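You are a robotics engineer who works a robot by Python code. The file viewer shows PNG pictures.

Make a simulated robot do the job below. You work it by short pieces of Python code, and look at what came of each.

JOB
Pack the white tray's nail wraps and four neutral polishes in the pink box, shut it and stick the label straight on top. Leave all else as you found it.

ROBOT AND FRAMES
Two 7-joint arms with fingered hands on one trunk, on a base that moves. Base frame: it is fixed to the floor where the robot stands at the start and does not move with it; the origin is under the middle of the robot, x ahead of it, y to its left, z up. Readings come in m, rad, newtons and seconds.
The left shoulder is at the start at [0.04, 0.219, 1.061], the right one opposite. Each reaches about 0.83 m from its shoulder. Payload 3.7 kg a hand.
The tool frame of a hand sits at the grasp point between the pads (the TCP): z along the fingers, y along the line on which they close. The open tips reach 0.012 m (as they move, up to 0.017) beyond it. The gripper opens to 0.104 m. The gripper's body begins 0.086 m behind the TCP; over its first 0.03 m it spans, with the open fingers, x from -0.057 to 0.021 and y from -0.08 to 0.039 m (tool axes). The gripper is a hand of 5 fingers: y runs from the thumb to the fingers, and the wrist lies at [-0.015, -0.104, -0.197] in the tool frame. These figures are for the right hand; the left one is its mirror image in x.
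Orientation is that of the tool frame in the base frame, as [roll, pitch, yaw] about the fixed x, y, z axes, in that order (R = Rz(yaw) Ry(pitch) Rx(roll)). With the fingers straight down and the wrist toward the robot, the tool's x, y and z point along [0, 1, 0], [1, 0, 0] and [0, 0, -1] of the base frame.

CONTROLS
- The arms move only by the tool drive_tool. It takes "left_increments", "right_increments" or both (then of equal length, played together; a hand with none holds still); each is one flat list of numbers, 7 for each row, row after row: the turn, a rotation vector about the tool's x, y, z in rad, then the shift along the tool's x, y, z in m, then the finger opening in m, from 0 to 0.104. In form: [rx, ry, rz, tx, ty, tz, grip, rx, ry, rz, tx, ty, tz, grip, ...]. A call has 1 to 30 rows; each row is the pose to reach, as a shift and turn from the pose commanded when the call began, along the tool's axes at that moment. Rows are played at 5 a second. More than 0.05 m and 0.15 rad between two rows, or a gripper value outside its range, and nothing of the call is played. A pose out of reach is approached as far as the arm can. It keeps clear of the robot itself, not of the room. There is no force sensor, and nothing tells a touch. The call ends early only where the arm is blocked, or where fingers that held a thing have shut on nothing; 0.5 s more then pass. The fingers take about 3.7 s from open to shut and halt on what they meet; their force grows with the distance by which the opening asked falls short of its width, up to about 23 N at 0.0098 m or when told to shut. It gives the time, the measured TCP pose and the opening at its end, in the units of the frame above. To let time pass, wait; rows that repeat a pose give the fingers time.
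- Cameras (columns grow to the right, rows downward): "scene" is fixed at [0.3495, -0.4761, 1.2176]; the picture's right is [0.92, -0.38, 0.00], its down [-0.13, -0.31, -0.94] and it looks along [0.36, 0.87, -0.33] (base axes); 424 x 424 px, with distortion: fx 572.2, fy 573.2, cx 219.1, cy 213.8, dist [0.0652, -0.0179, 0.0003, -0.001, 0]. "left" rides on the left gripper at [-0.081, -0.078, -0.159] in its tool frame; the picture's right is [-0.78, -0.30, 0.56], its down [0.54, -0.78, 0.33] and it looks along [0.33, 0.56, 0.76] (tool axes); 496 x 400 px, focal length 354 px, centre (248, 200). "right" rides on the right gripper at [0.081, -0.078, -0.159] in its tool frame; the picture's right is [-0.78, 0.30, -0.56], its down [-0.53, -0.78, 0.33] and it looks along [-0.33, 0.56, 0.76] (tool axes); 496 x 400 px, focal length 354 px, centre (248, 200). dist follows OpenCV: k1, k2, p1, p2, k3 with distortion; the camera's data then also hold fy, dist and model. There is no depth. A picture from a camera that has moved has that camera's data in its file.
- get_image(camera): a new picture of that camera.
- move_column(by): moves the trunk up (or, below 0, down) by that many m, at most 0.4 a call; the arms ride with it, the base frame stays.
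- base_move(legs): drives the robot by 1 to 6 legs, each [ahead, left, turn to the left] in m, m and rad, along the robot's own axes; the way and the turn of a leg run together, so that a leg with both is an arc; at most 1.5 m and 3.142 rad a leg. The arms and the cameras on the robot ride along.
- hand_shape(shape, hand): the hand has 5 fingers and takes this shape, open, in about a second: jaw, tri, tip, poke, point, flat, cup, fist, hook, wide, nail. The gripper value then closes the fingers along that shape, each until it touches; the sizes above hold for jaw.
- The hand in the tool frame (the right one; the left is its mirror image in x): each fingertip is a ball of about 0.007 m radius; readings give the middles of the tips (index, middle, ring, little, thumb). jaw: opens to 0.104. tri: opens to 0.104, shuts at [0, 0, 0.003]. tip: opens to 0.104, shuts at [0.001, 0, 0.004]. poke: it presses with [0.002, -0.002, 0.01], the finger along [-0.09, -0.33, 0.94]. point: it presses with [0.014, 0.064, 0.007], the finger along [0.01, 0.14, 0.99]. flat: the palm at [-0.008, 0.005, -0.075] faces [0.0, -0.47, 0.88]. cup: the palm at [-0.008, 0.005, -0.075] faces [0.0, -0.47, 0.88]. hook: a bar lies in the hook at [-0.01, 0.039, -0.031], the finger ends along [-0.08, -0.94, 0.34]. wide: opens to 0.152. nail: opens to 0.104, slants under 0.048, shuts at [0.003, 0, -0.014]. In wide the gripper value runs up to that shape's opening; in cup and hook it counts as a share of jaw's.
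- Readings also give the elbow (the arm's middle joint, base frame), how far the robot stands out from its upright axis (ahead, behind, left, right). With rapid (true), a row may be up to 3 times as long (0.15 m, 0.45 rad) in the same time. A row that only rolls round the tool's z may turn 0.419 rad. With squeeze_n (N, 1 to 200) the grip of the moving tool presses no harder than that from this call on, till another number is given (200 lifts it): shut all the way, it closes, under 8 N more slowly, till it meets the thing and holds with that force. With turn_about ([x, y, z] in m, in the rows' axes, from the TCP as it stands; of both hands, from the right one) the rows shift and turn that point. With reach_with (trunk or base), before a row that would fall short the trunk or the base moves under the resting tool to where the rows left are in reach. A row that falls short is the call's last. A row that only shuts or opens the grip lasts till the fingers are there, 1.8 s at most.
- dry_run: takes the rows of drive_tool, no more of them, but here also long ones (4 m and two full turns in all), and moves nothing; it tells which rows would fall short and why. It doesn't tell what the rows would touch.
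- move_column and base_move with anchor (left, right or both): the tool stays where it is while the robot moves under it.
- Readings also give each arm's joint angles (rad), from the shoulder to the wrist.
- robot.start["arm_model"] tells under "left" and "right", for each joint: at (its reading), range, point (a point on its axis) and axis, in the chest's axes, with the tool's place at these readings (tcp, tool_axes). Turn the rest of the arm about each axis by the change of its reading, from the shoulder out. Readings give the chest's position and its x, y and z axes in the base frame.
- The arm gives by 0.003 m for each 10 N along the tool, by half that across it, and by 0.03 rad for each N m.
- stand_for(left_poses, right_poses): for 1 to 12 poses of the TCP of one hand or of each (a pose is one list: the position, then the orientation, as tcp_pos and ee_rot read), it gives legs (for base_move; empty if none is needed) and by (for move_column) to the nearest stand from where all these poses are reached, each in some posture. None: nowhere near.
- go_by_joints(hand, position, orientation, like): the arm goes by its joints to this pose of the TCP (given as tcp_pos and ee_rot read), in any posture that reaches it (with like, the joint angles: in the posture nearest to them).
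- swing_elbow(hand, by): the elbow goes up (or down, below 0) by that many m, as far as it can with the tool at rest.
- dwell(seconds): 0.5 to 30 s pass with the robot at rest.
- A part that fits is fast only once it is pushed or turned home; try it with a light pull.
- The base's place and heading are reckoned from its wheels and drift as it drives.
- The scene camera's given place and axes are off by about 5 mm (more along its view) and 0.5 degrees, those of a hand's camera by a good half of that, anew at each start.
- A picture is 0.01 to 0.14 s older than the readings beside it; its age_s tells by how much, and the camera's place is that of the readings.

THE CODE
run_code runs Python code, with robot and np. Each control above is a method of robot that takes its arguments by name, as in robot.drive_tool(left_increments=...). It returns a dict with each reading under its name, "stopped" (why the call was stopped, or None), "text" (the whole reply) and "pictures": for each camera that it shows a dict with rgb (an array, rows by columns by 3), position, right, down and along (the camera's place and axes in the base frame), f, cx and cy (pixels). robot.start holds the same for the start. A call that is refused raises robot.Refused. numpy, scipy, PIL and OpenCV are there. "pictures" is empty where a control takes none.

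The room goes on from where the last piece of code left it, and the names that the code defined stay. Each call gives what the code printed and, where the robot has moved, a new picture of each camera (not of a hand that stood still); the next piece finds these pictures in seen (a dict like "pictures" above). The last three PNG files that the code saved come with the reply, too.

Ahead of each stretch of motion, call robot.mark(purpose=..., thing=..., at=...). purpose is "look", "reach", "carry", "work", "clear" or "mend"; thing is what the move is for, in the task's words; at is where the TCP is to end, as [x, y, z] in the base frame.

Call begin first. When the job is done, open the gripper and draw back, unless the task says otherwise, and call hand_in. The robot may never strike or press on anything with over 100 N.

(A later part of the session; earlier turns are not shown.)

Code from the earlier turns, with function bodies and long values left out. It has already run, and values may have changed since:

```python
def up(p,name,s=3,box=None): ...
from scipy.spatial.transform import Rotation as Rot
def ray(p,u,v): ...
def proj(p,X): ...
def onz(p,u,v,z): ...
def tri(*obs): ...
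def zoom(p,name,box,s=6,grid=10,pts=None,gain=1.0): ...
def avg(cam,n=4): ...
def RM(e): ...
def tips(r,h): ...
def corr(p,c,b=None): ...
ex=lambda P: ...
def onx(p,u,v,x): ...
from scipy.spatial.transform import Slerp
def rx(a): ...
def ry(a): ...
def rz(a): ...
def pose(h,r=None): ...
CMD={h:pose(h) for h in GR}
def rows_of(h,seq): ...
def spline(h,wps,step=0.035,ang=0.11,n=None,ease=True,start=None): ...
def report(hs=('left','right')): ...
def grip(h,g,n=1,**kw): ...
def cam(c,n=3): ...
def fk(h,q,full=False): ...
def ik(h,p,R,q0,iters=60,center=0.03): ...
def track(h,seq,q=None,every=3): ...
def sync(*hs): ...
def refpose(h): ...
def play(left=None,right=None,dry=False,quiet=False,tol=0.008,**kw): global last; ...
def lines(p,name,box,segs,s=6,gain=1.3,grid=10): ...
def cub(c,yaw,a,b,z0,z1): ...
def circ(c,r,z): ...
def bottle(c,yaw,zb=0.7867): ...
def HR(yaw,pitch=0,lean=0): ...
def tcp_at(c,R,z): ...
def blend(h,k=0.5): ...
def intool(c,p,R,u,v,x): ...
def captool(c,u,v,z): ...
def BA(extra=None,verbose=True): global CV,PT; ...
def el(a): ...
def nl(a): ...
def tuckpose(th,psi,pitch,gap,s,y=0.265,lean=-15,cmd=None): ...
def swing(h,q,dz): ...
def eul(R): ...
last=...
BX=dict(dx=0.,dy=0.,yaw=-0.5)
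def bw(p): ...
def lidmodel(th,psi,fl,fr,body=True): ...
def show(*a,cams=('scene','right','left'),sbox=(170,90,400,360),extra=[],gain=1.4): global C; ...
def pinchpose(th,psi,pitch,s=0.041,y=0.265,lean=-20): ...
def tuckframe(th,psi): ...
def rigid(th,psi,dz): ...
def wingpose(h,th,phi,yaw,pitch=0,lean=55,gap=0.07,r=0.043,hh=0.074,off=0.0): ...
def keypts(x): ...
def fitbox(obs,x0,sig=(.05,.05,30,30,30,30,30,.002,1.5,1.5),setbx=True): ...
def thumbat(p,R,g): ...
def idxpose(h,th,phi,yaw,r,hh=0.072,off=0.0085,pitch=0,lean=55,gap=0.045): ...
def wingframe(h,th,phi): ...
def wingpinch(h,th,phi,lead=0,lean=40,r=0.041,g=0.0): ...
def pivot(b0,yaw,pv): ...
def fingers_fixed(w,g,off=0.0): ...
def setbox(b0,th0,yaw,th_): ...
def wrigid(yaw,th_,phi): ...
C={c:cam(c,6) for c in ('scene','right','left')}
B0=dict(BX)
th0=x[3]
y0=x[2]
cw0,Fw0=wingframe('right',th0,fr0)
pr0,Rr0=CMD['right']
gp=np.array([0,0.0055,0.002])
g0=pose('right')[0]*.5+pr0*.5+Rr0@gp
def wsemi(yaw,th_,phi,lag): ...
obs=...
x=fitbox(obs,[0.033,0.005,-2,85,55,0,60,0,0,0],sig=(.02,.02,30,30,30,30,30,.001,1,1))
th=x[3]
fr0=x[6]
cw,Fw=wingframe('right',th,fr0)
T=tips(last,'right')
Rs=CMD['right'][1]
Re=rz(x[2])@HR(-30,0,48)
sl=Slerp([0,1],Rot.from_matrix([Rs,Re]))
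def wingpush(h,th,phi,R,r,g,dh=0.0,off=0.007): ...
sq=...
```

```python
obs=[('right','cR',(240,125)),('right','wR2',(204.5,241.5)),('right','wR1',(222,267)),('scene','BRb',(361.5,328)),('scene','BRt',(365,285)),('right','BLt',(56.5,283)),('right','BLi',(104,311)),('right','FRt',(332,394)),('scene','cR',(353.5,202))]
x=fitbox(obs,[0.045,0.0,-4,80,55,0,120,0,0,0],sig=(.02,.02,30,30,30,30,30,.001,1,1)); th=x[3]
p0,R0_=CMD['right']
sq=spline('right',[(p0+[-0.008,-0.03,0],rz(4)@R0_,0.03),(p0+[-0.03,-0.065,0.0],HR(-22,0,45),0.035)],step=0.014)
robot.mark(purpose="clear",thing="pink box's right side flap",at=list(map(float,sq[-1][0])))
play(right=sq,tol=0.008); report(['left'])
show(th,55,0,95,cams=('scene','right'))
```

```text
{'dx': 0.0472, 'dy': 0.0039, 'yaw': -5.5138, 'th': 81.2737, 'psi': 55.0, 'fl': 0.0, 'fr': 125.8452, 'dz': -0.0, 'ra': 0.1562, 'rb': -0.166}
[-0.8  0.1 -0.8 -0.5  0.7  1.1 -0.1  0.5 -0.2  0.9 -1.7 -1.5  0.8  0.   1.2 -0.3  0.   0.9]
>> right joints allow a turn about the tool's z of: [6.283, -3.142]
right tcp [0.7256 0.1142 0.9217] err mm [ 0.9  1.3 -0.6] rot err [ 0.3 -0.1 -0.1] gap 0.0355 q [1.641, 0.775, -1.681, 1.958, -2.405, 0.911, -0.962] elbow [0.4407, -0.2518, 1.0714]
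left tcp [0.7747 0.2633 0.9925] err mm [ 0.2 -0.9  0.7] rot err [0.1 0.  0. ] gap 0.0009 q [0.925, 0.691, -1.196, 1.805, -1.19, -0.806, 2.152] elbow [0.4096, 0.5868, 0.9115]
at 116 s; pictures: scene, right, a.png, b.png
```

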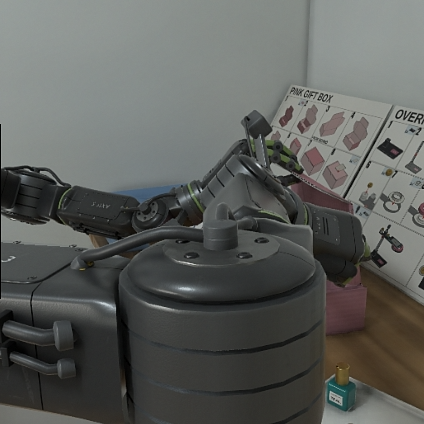

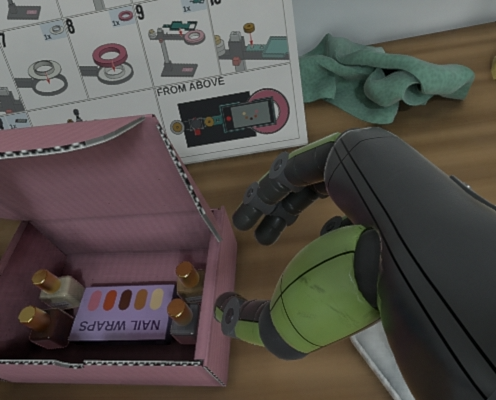

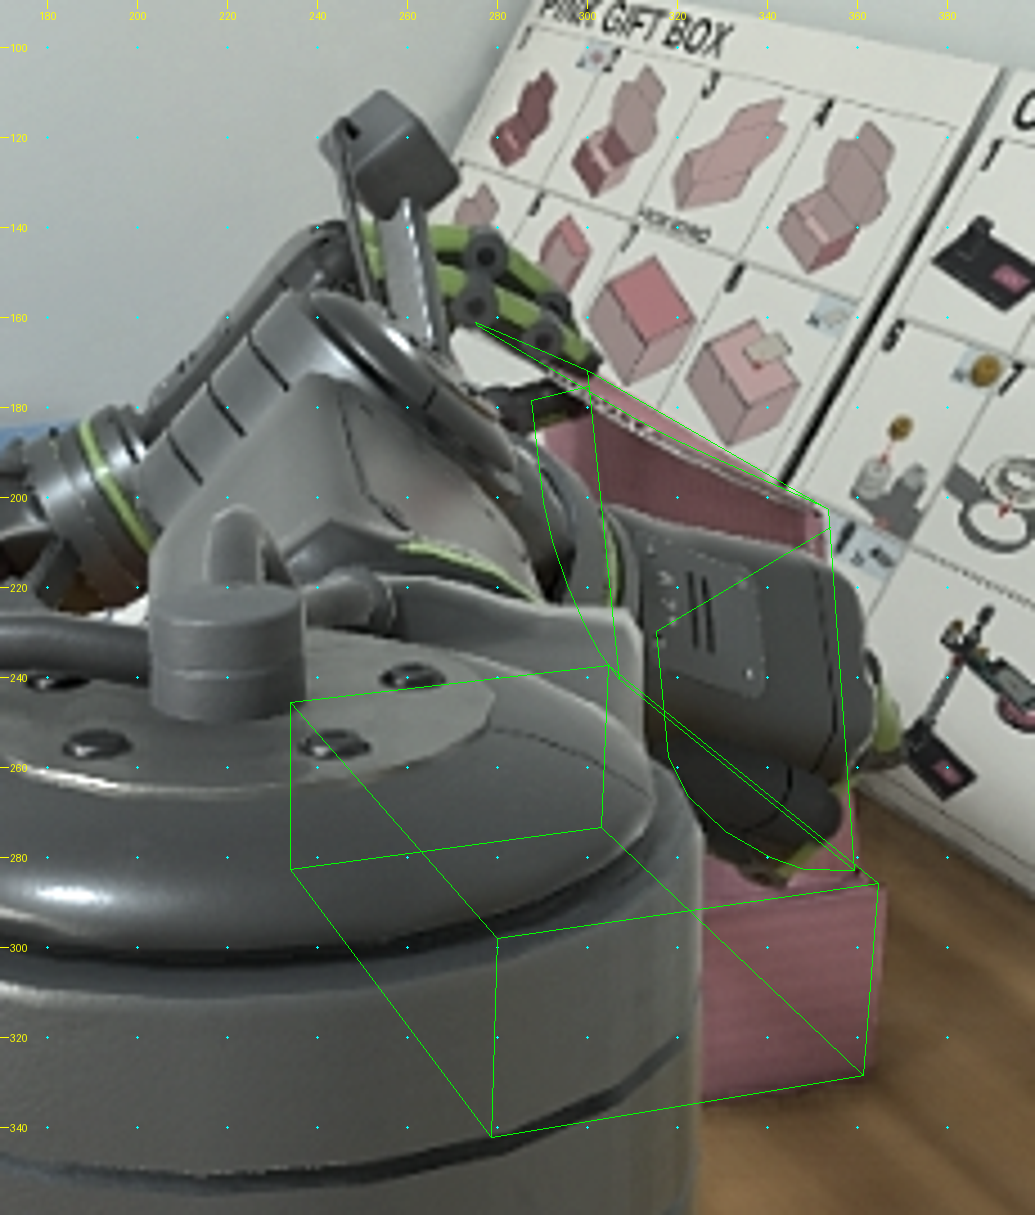

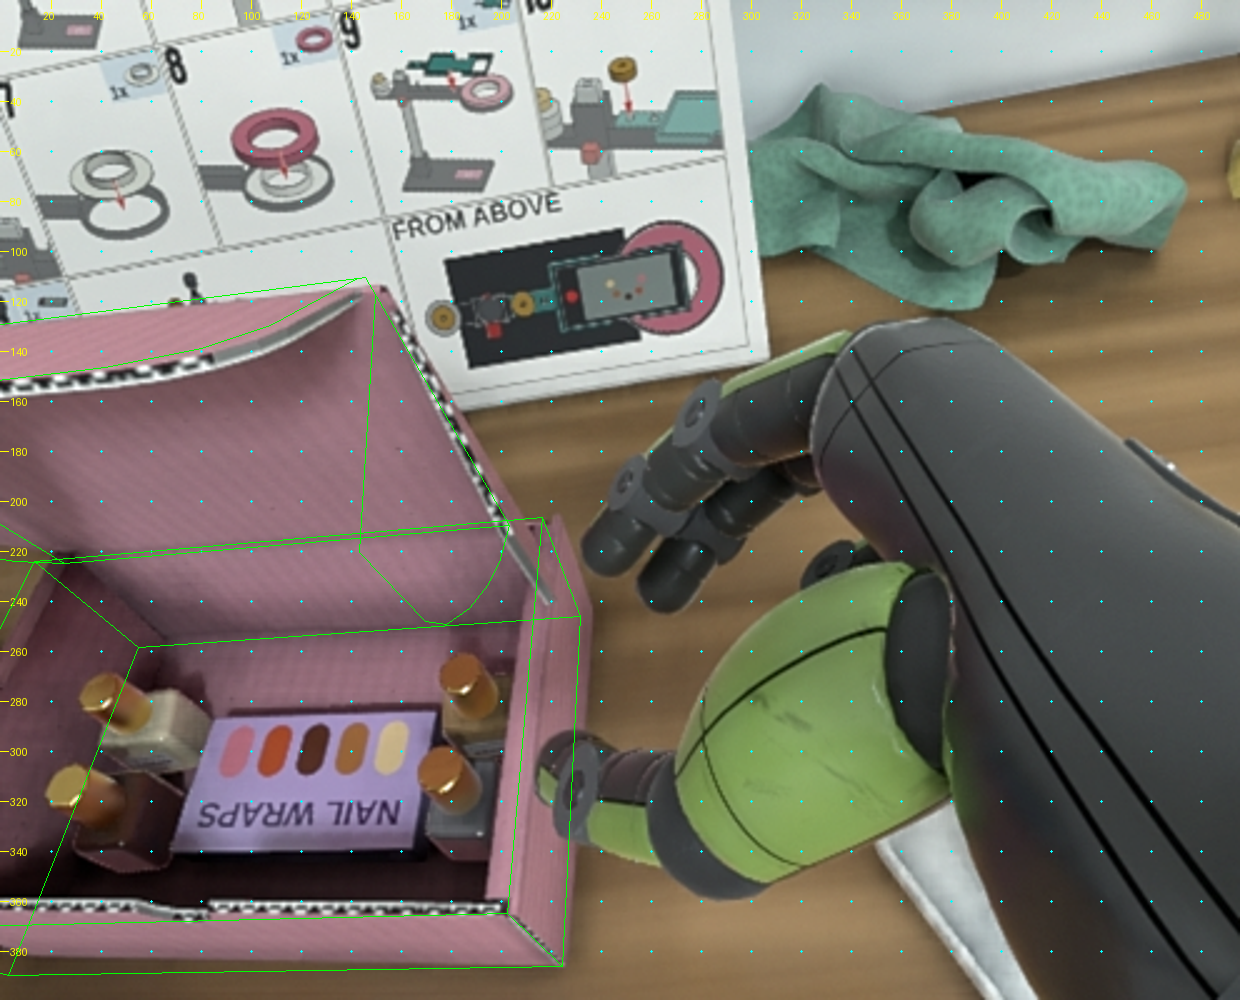

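```python
obs=[('right','cR',(153,115)),('right','wR2',(203,212)),('right','wR1',(218.5,240.5)),('scene','BRb',(363,329)),('scene','BRt',(366.5,286)),('right','BRt',(223,205.5)),('right','FRt',(204,363.5)),('right','FRb',(225,385.5)),('right','nL',(54,362.5)),('right','nR',(84,362.5)),('scene','cR',(353.5,203.5))]
x=fitbox(obs,[0.048,0.0,-6,80,55,0,65,0,0,0],sig=(.02,.02,30,30,30,30,30,.001,1,1)); th=x[3]; FR=x[6]
T=tips(last,'left'); c,F=tuckframe(th,54); print([F.T@(t-c) for t in T[[0,1,4]]])
g0=(T[0]+T[1])/4+T[4]/2; v=rz(-x[2])@(g0-c); psi0=np.degrees(np.arctan2(-v[0],v[2]))-(90-th); s0=np.hypot(v[0],v[2]); print(psi0,s0,v[1])
Rs=CMD['left'][1]; Re=rz(x[2])@HR(0,66,-12); sl=Slerp([0,1],Rot.from_matrix([Rs,Re]))
def tuckpush(th,psi,R,s,g,yy,off=0.007):
    c,F=tuckframe(th,psi); n=F[:,0]; return (c+F@[off,yy,s]+n*abs(0.009*R[:,0]@n)-R@[0,g/2+0.007,0.0035],R,g)
sq=[]
for t in np.linspace(0,1,5)[1:]:
    c,F=tuckframe(th+(85-th)*t,psi0+(80-psi0)*t); sq.append((c+F@[0,v[1],s0]-Rs@[0,0,0.003]+[0,0,-0.0005],Rs,0.0))
for t in np.linspace(0,1,9)[1:]: sq.append(tuckpush(85-t,80+56*t,sl(t).as_matrix(),s0-0.002*t,min(0.03,0.002+0.04*t),v[1]))
print(CMD['left'][0],[s[0] for s in sq]); track('left',sq,every=11); play(left=sq,dry=True)
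```

```text
{'dx': 0.0508, 'dy': 0.0008, 'yaw': -7.0191, 'th': 80.161, 'psi': 55.0, 'fl': -0.0, 'fr': 63.6837, 'dz': -0.0006, 'ra': 0.2378, 'rb': -0.6909}
[-0.3 -0.9 -0.8  0.8  1.2 -0.5  0.7  1.   0.3  1.2 -1.2  0.1  1.1  1.1  1.4 -0.7 -2.  -0.6 -0.6 -0.4 -0.2  0.9]
[array([0.0028, 0.0098, 0.047 ]), array([0.0026, 0.0257, 0.0447]), array([-0.0095,  0.0178,  0.0431])]
58.336442079841234 0.044633785442337474 0.017780997593550875
[0.7745 0.2642 0.9918] [array([0.7759, 0.2642, 0.988 ]), array([0.7776, 0.2639, 0.9852]), array([0.7796, 0.2637, 0.9823]), array([0.7818, 0.2634, 0.9793]), array([0.7791, 0.2635, 0.9718]), array([0.7778, 0.2636, 0.9642]), array([0.7769, 0.2637, 0.9567]), array([0.7765, 0.2638, 0.9494]), array([0.7765, 0.2638, 0.9422]), array([0.7774, 0.2638, 0.9363]), array([0.7793, 0.2637, 0.9322]), array([0.7817, 0.2634, 0.9284])]
0 [ 0.9   0.68 -1.18  1.79 -1.22 -0.8   2.18] 0.0 elbow [0.41 0.58 0.91] wrist [0.58 0.35 0.91]
11 [ 0.84  0.68 -1.11  1.83 -0.8  -0.7   1.8 ] 0.0 elbow [0.4  0.58 0.89] wrist [0.57 0.35 0.91]
12 rows: every row is in reach
left fingertips at the last pose, as now bent (base frame): [[0.785, 0.255, 0.933], [0.789, 0.27, 0.932], [0.731, 0.308, 0.95], [0.731, 0.321, 0.949], [0.78, 0.264, 0.921]]
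at 116 s; pictures: scene
```

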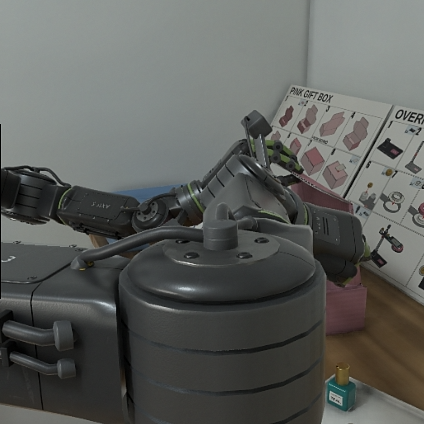

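```python
sq=[]
for t in np.linspace(0,1,8)[1:]:
    c,F=tuckframe(th+(93-th)*t**1.3,psi0+(88-psi0)*t**0.9); sq.append((c+F@[0,v[1],s0]-Rs@[0,0,0.003],Rs,0.0))
robot.mark(purpose="work",thing="pink box's front flap",at=[0.797,0.262,0.93])
play(left=sq,tol=0.008); print(last['left_fingertips'])
show(93,85,0,FR,cams=('scene','right'))
```

```text
>> left joints allow a turn about the tool's z of: [2.443, -3.142]
left tcp [0.798  0.2621 0.982 ] err mm [-1.1  0.8  1.9] rot err [-0.  -0.4  0.2] gap 0.0 q [0.932, 0.635, -1.194, 1.679, -1.274, -0.78, 2.246] elbow [0.42, 0.5687, 0.9061]
[[-0.0085, 0.0035, 0.0032], [0.0088, 0.0047, 0.0023], [0.0253, -0.005, -0.067], [0.0364, -0.0053, -0.0702], [0.0002, -0.0082, 0.0024]]
at 118 s; pictures: scene, left, a.png, b.png
```

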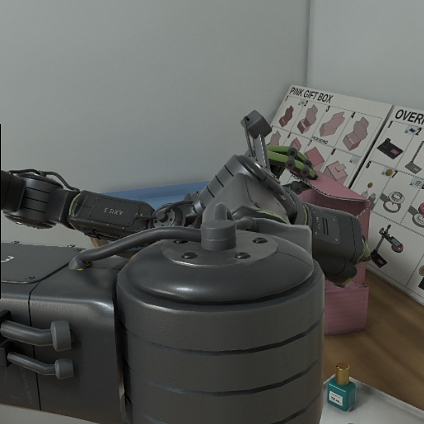

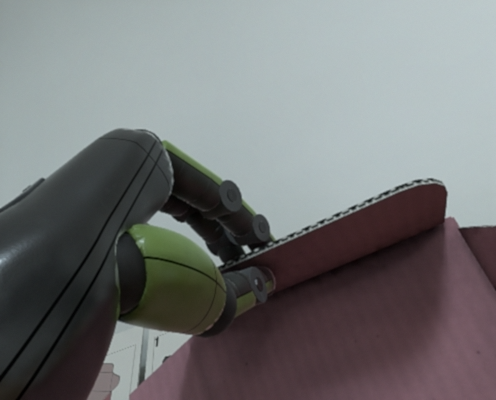

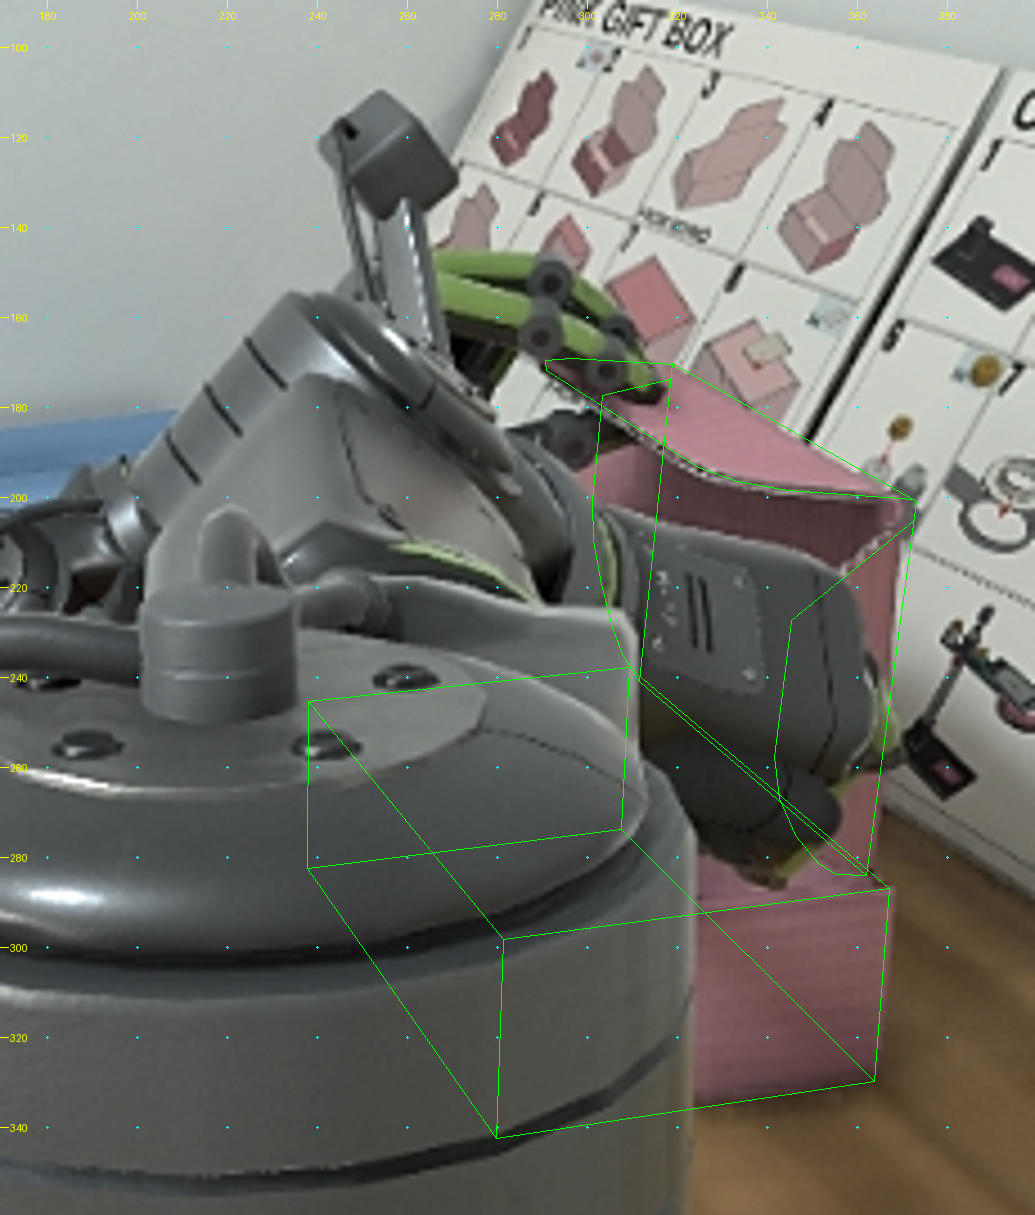

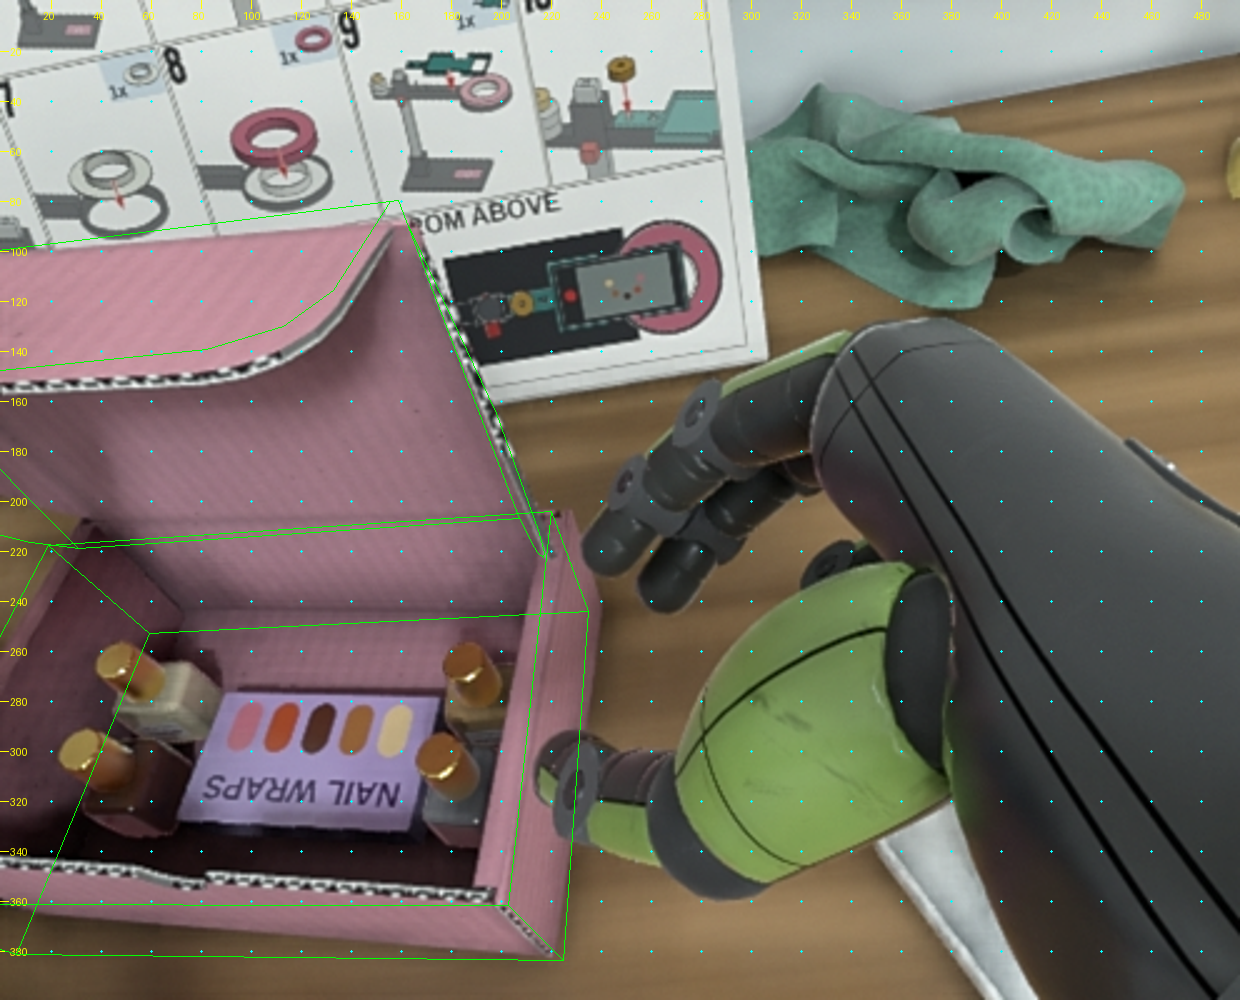

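```python
obs=[('right','cR',(164,87)),('scene','BRb',(364.5,329)),('scene','BRt',(368.5,286.5)),('right','BRt',(228,203.5)),('right','FRt',(199.5,358.5)),('right','FRb',(221,382.5)),('right','nL',(52,347.5)),('right','nR',(82,350.5)),('scene','cR',(370,202.5)),('right','BLt',(32,207))]
x=fitbox(obs,[0.055,0.0,-9,90,85,0,FR,0,0,0],sig=(.02,.02,30,30,30,30,30,.001,1,1)); th=x[3]
T=tips(last,'left'); c,F=tuckframe(th,85); g0=(T[0]+T[1])/4+T[4]/2; v=rz(-x[2])@(g0-c); psi0=np.degrees(np.arctan2(-v[0],v[2]))-(90-th); s0=np.hypot(v[0],v[2]); print(psi0,s0,v[1])
Re=rz(x[2])@HR(0,66,-12); sl=Slerp([0,1],Rot.from_matrix([Rs,Re]))
sq=[tuckpush(th+2*t,psi0+(138-psi0)*t,sl(t).as_matrix(),s0-0.002*t,min(0.03,0.002+0.04*t),v[1]) for t in np.linspace(0,1,9)[1:]]
play(left=sq[:4],tol=0.008); print(last['left_fingertips'])
show(th+1,112,0,FR,cams=('scene','right'))
```

```text
{'dx': 0.0574, 'dy': -0.0024, 'yaw': -10.7327, 'th': 88.1219, 'psi': 85.0, 'fl': -0.0, 'fr': 63.6837, 'dz': 0.0, 'ra': -0.3033, 'rb': 0.2467}
[-0.3 -0.5  1.6  2.9  1.3  2.1 -1.  -0.6 -0.1  1.4  1.4  0.  -0.7  0.1 -0.7 -0.8 -0.6 -0.2 -0.9 -0.5]
83.27991899421983 0.04411375843591962 0.022073327187574047
>> left joints allow a turn about the tool's z of: [2.269, -3.316]
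left tcp [0.796  0.2626 0.9532] err mm [0.9 0.1 1.7] rot err [ 0.  -0.4 -0.1] gap 0.0293 q [0.937, 0.679, -1.22, 1.724, -1.1, -0.712, 2.142] elbow [0.412, 0.5765, 0.9142]
[[-0.0069, 0.023, 0.0047], [0.0087, 0.0245, 0.0037], [0.0244, -0.0079, -0.0577], [0.0362, -0.0081, -0.0633], [-0.0002, -0.0192, 0.0034]]
at 120 s; pictures: scene, left, a.png, b.png
```

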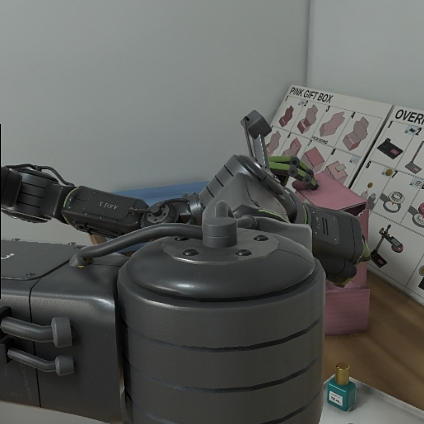

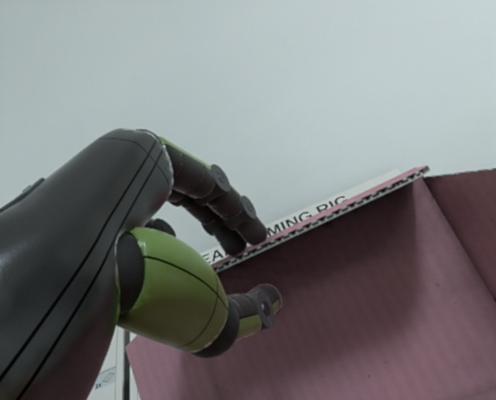

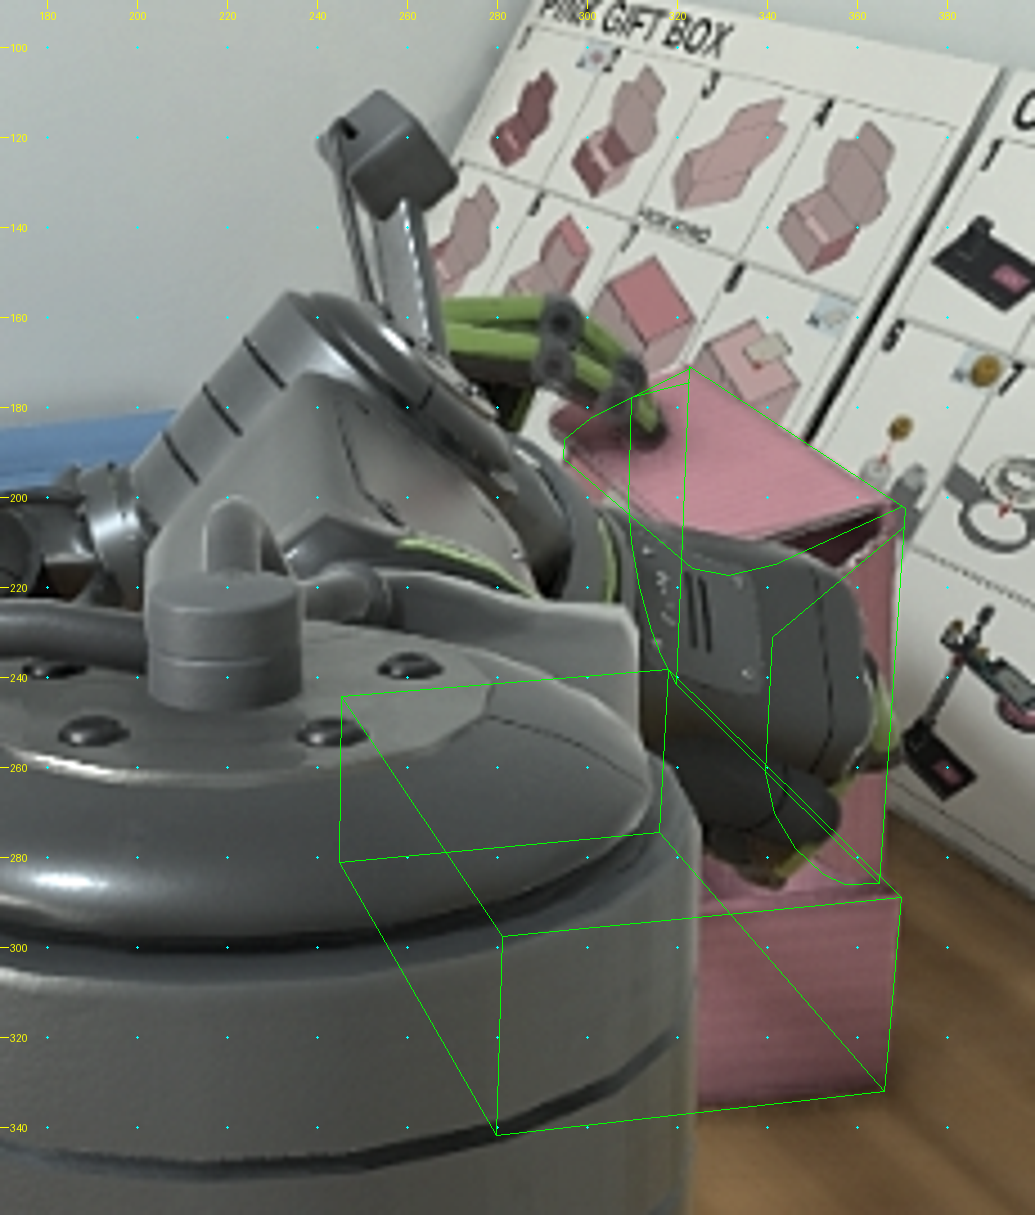

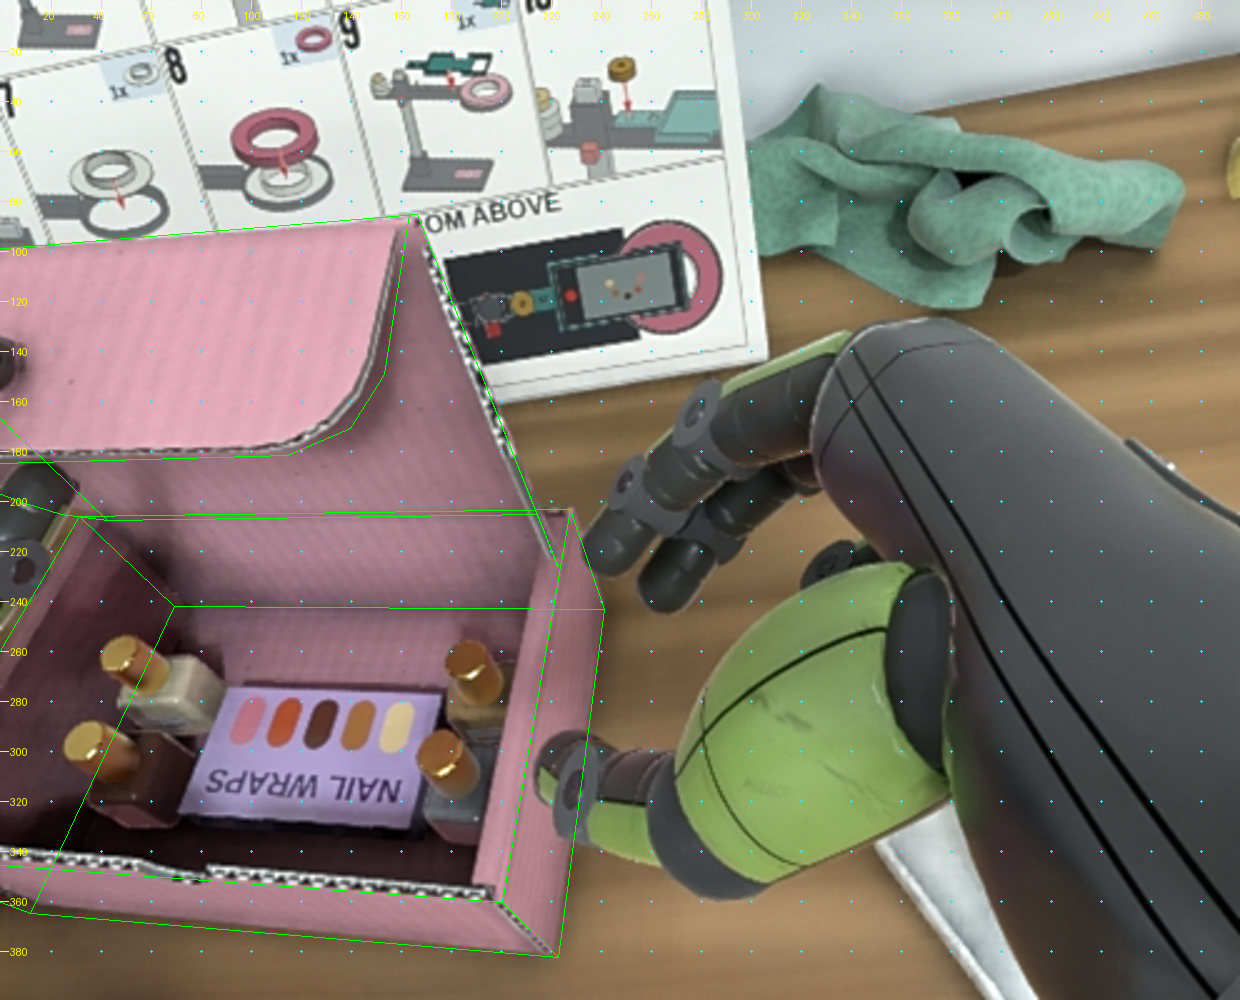

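```python
sq2=[tuckpush(th+2.5*t,psi0+(142-psi0)*t,sl(t).as_matrix(),s0-0.002*t,0.03,v[1]) for t in np.linspace(0.5,1,6)[1:]]
play(left=sq2,tol=0.008); print(last['left_fingertips'])
show(th+2.5,137,0,FR,cams=('scene','right'))
```

```text
>> left joints allow a turn about the tool's z of: [0.524, -3.316]
left tcp [0.8033 0.2604 0.9331] err mm [-1.1 -0.8  3.2] rot err [ 0.2 -0.6 -0.2] gap 0.0303 q [0.988, 0.695, -1.253, 1.723, -0.873, -0.641, 2.007] elbow [0.4196, 0.5837, 0.9249]
[[-0.0089, 0.0215, 0.004], [0.0089, 0.0188, 0.0032], [0.0247, -0.0067, -0.0552], [0.0359, -0.0086, -0.0615], [0.0002, -0.0226, 0.0039]]
at 121 s; pictures: scene, left, a.png, b.png
```

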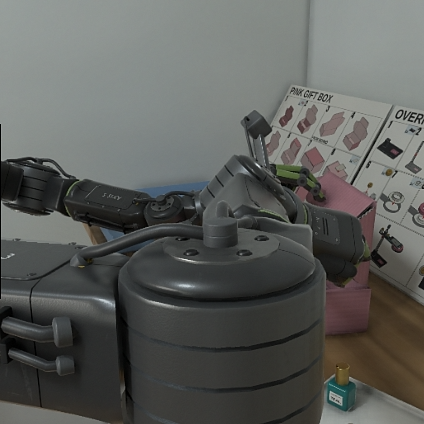

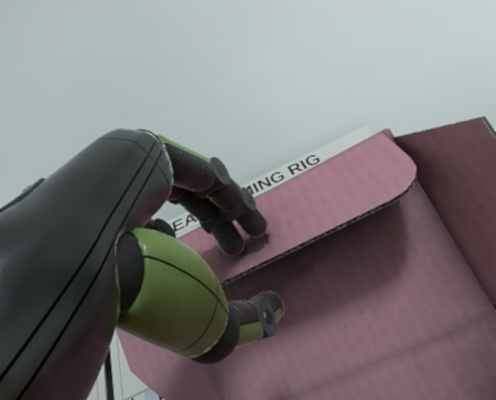

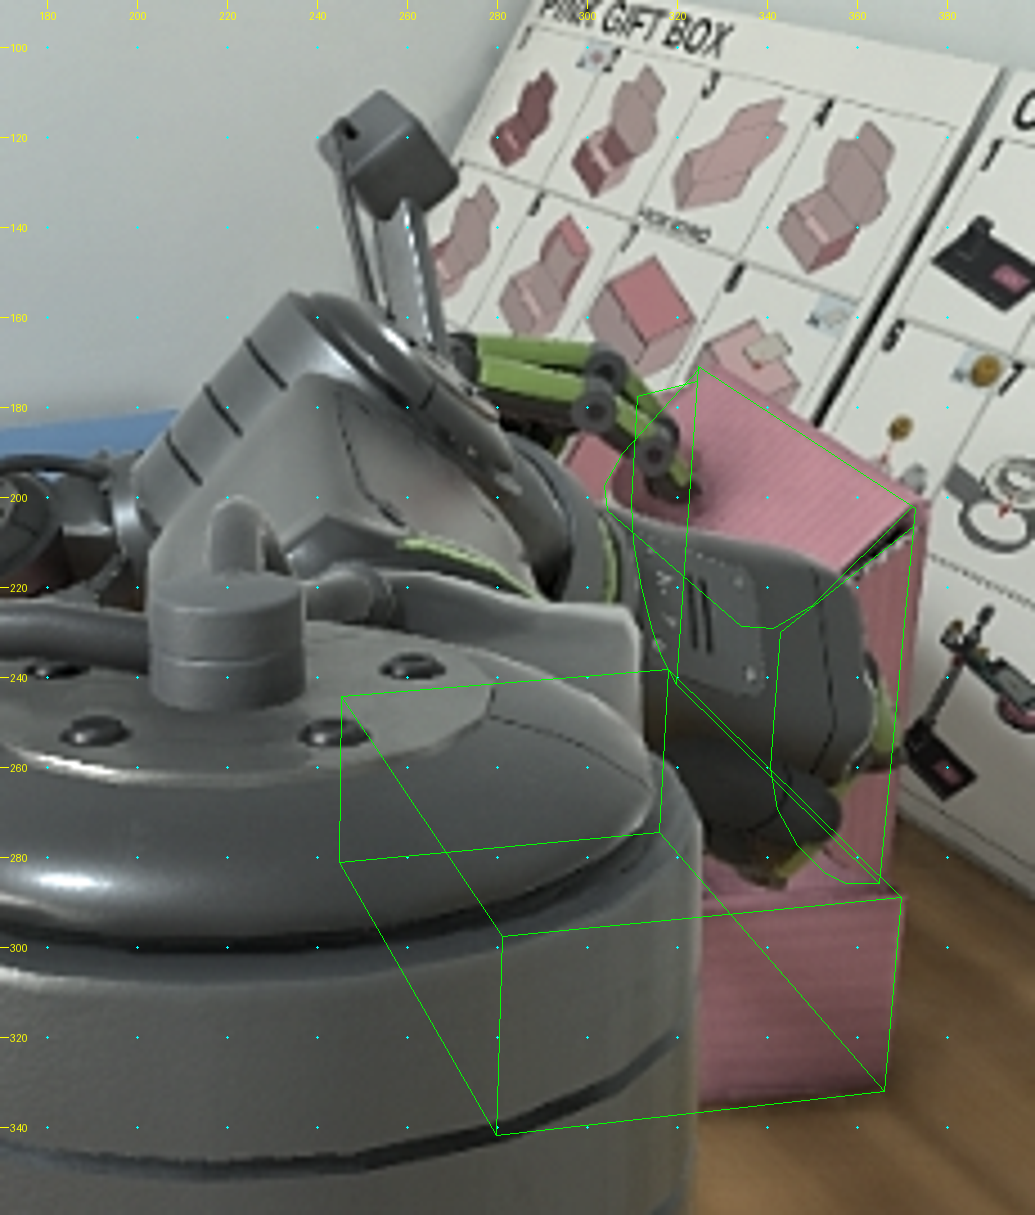

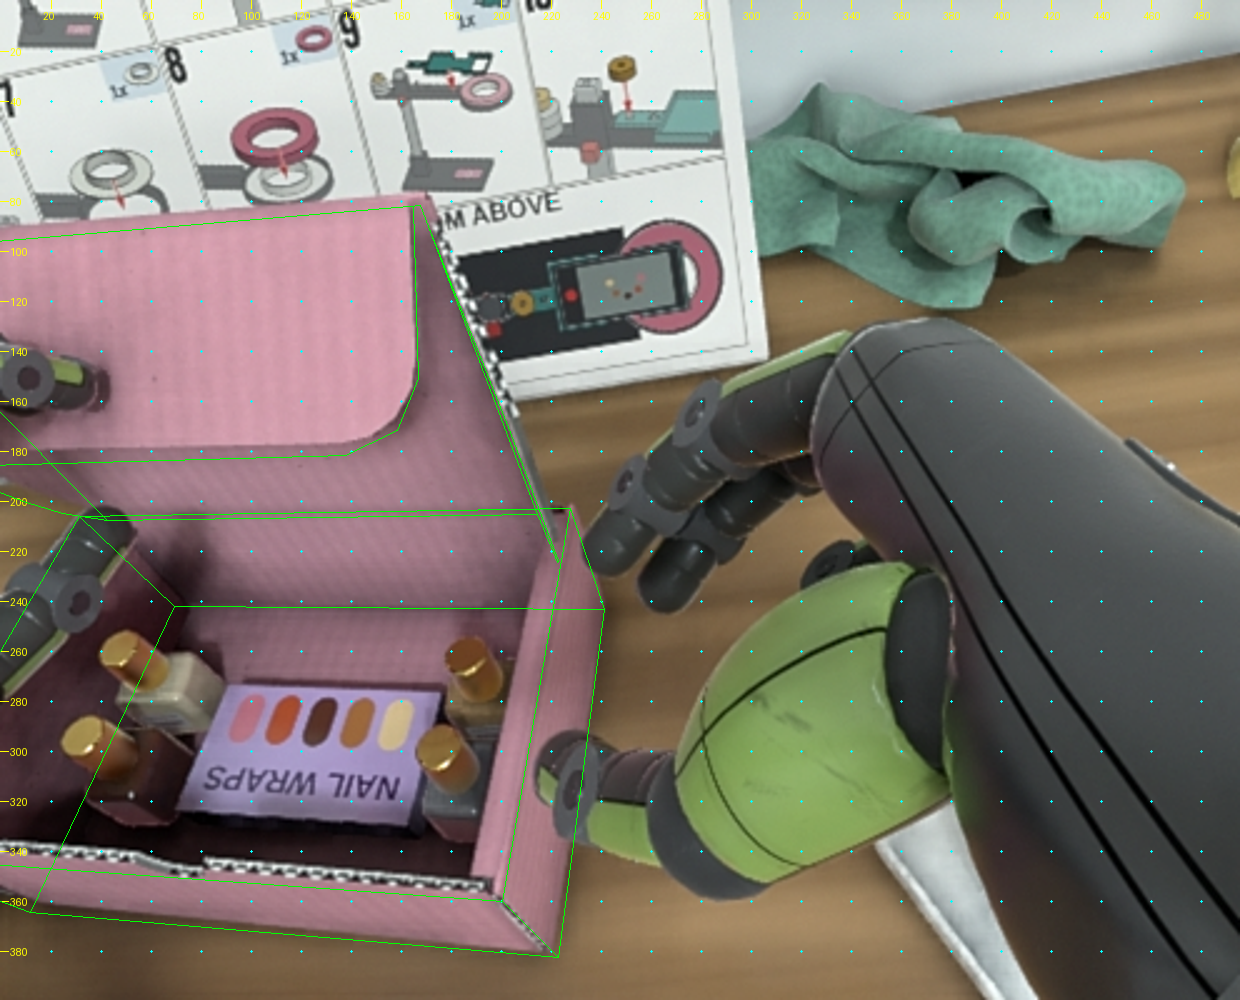

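```python
back=[tuckpush(th+2,ps,rz(x[2])@HR(0,pi_,-12),s0,0.03,v[1]) for ps,pi_ in ((127,65),(110,63),(92,60),(74,56))]
pe=back[-1][0]
sqL=back+spline('left',[(pe+[-0.04,0.015,0.018],rz(x[2])@HR(0,47,-15),0.03),([0.715,0.38,0.99],HR(-3,18,-28),0.03),([0.735,0.44,0.945],HR(0,0,-35),0.03)],start=back[-1],ease=False,step=0.03,ang=0.1)
robot.mark(purpose="clear",thing="pink box's front flap",at=[0.735,0.44,0.945])
blend('right',0.5)
Rf=rz(x[2])@HR(-2,6,17); pf=bw([0.6597,0.245-0.033,0.8395])-Rf@[0,0,0.0035]
sqR=[(*CMD['right'],0.035)]*9+spline('right',[(pf+[0,-0.005,0.045],Rf,0.024)],n=len(sqL)-9)
print(len(sqL)); track('left',sqL,every=5)
play(left=sqL,right=sqR,tol=0.008)
show(88,72,0,FR)
```

```text
15
0 [ 1.    0.72 -1.25  1.77 -0.78 -0.65  1.94] 0.0 elbow [0.41 0.59 0.93] wrist [0.59 0.36 0.92]
5 [ 1.4   0.91 -1.39  2.02  0.19 -0.72  1.51] 0.0 elbow [0.41 0.63 1.03] wrist [0.56 0.38 1.05]
10 [ 1.66  1.15 -1.51  1.94  1.21 -0.67  1.01] 0.0 elbow [0.35 0.68 1.08] wrist [0.57 0.48 1.11]
14 [ 1.58  1.11 -1.46  1.55  1.79 -0.85  0.58] 0.0 elbow [0.36 0.67 1.06] wrist [0.63 0.57 1.1 ]
>> left joints allow a turn about the tool's z of: [1.571, -2.269]
>> right joints allow a turn about the tool's z of: [2.094, -1.047]
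left tcp [0.7359 0.4386 0.9456] err mm [ 0.9 -1.4  0.6] rot err [ 0.1 -0.1 -0.1] gap 0.03 q [1.721, 1.11, -1.648, 1.564, 1.845, -0.791, 0.578] elbow [0.3594, 0.673, 1.0825]
right tcp [0.7123 0.2167 0.8882] err mm [0.8 0.7 0.4] rot err [-0.  -0.2 -0.3] gap 0.0231 q [1.77, 0.272, -1.805, 1.717, -2.229, 1.237, -1.192] elbow [0.5051, -0.1079, 1.1173]
at 126 s; pictures: scene, right, left, a.png, b.png, c.png
```

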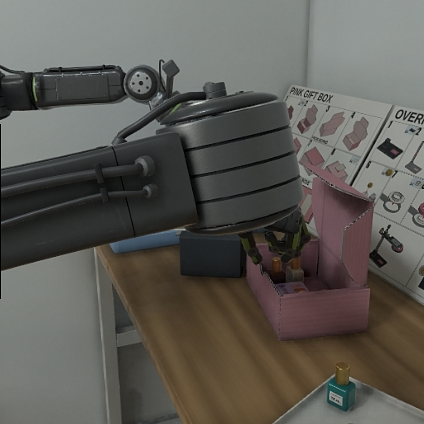

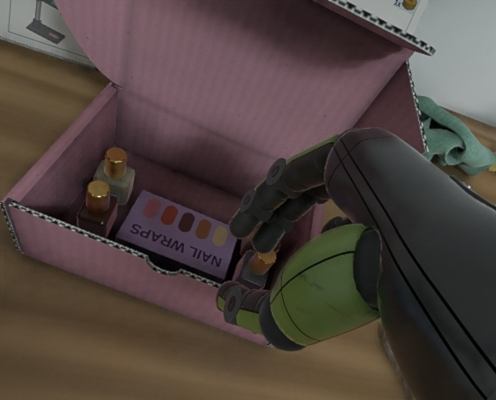

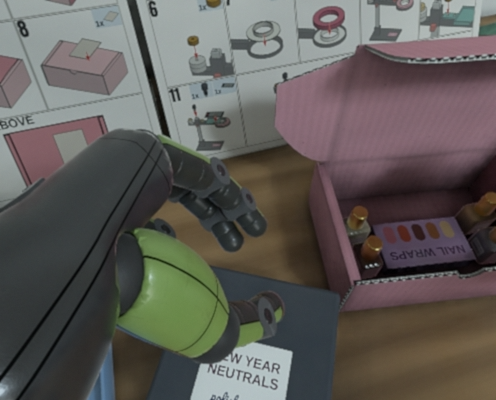

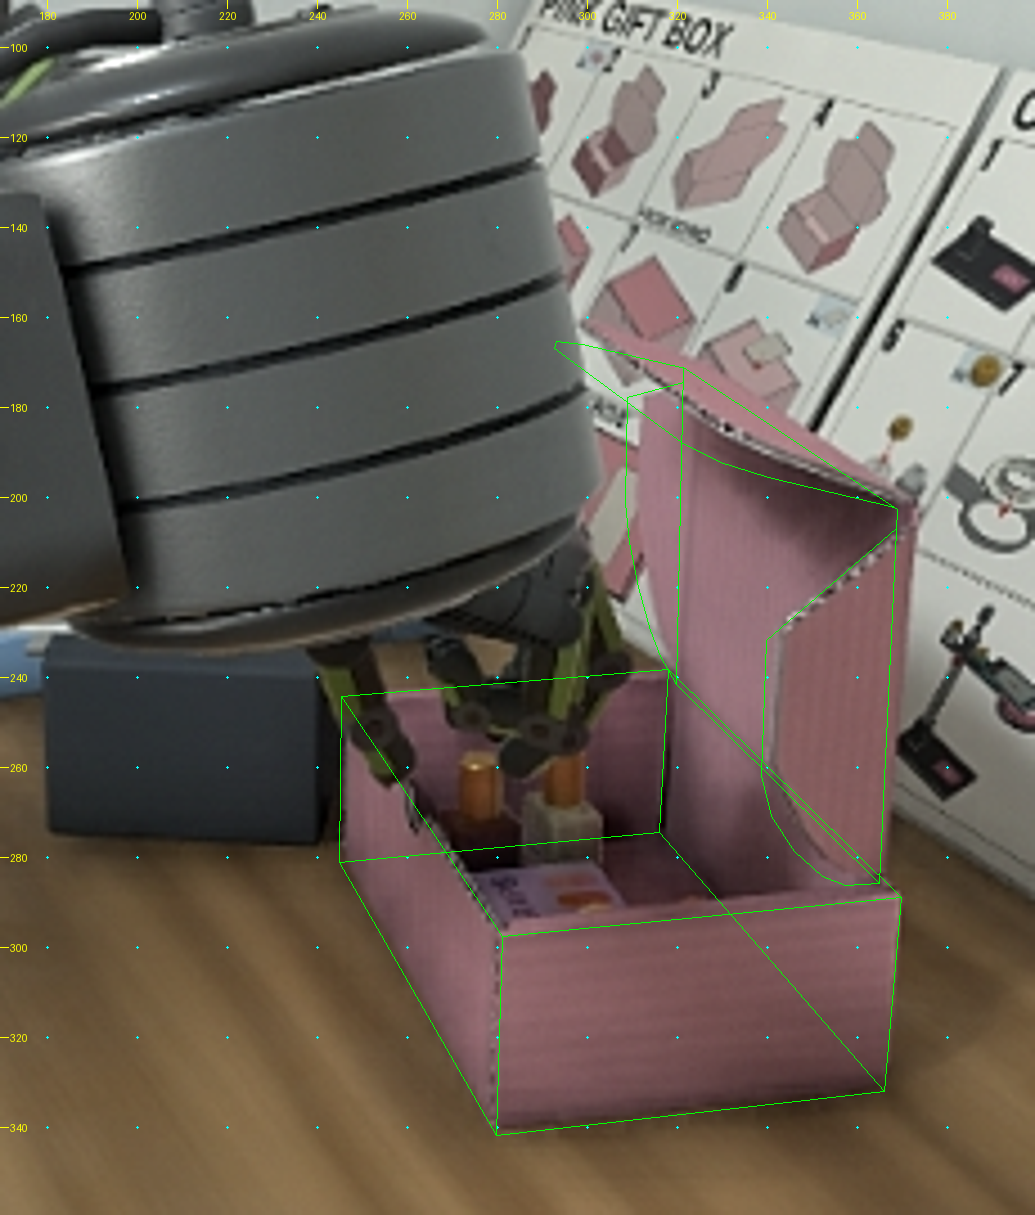

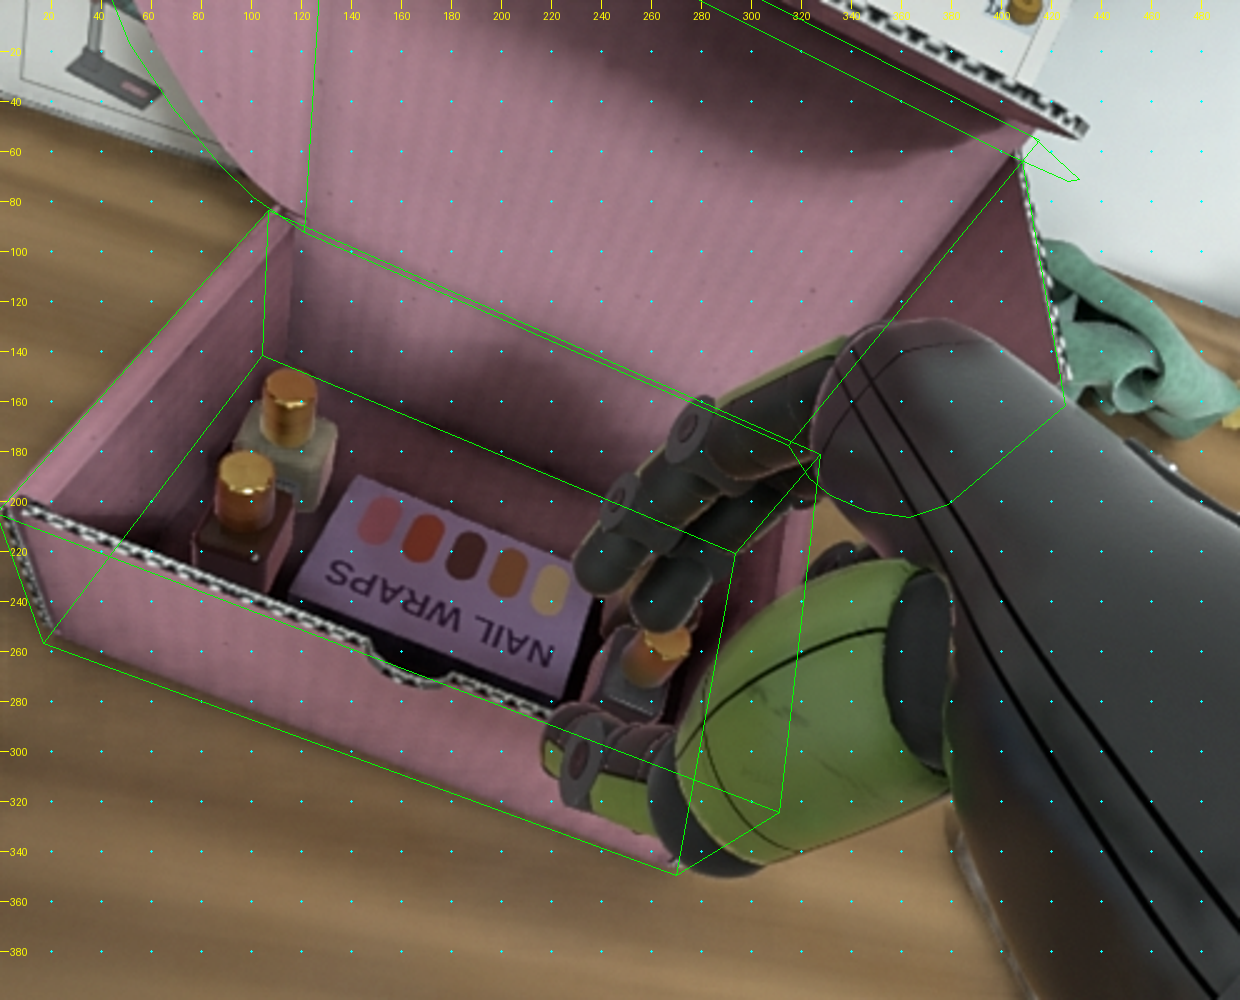

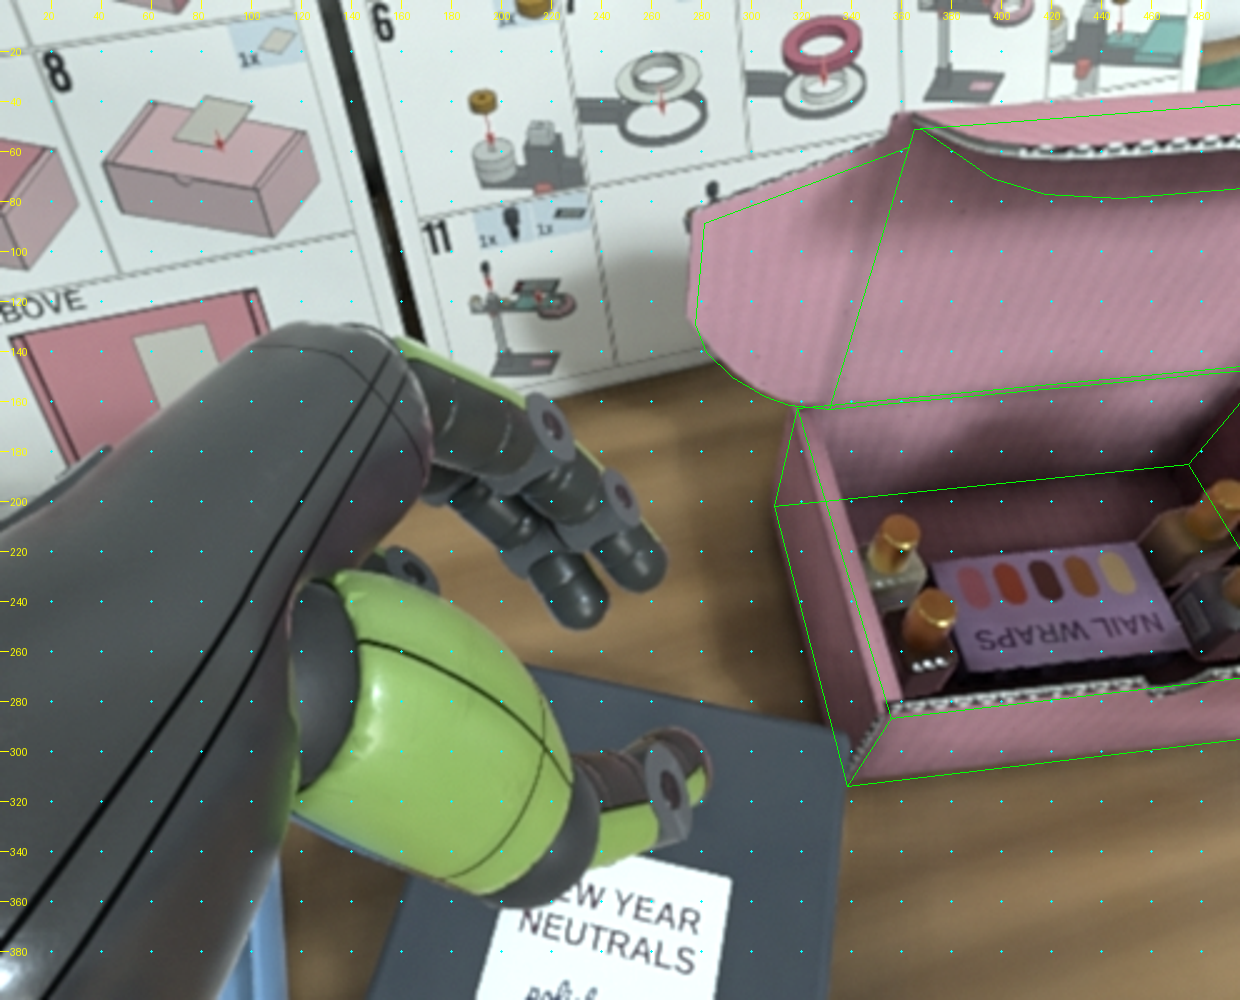

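```python
import inspect
print(BX, FR, pf)
show(90,63,0,63.7)
```

```text
{'dx': np.float64(0.05739592143387982), 'dy': np.float64(-0.0024186589713007397), 'yaw': np.float64(-10.732742126738088)} 63.68367777254667 [0.7115 0.221  0.8428]
at 126 s; pictures: a.png, b.png, c.png
```

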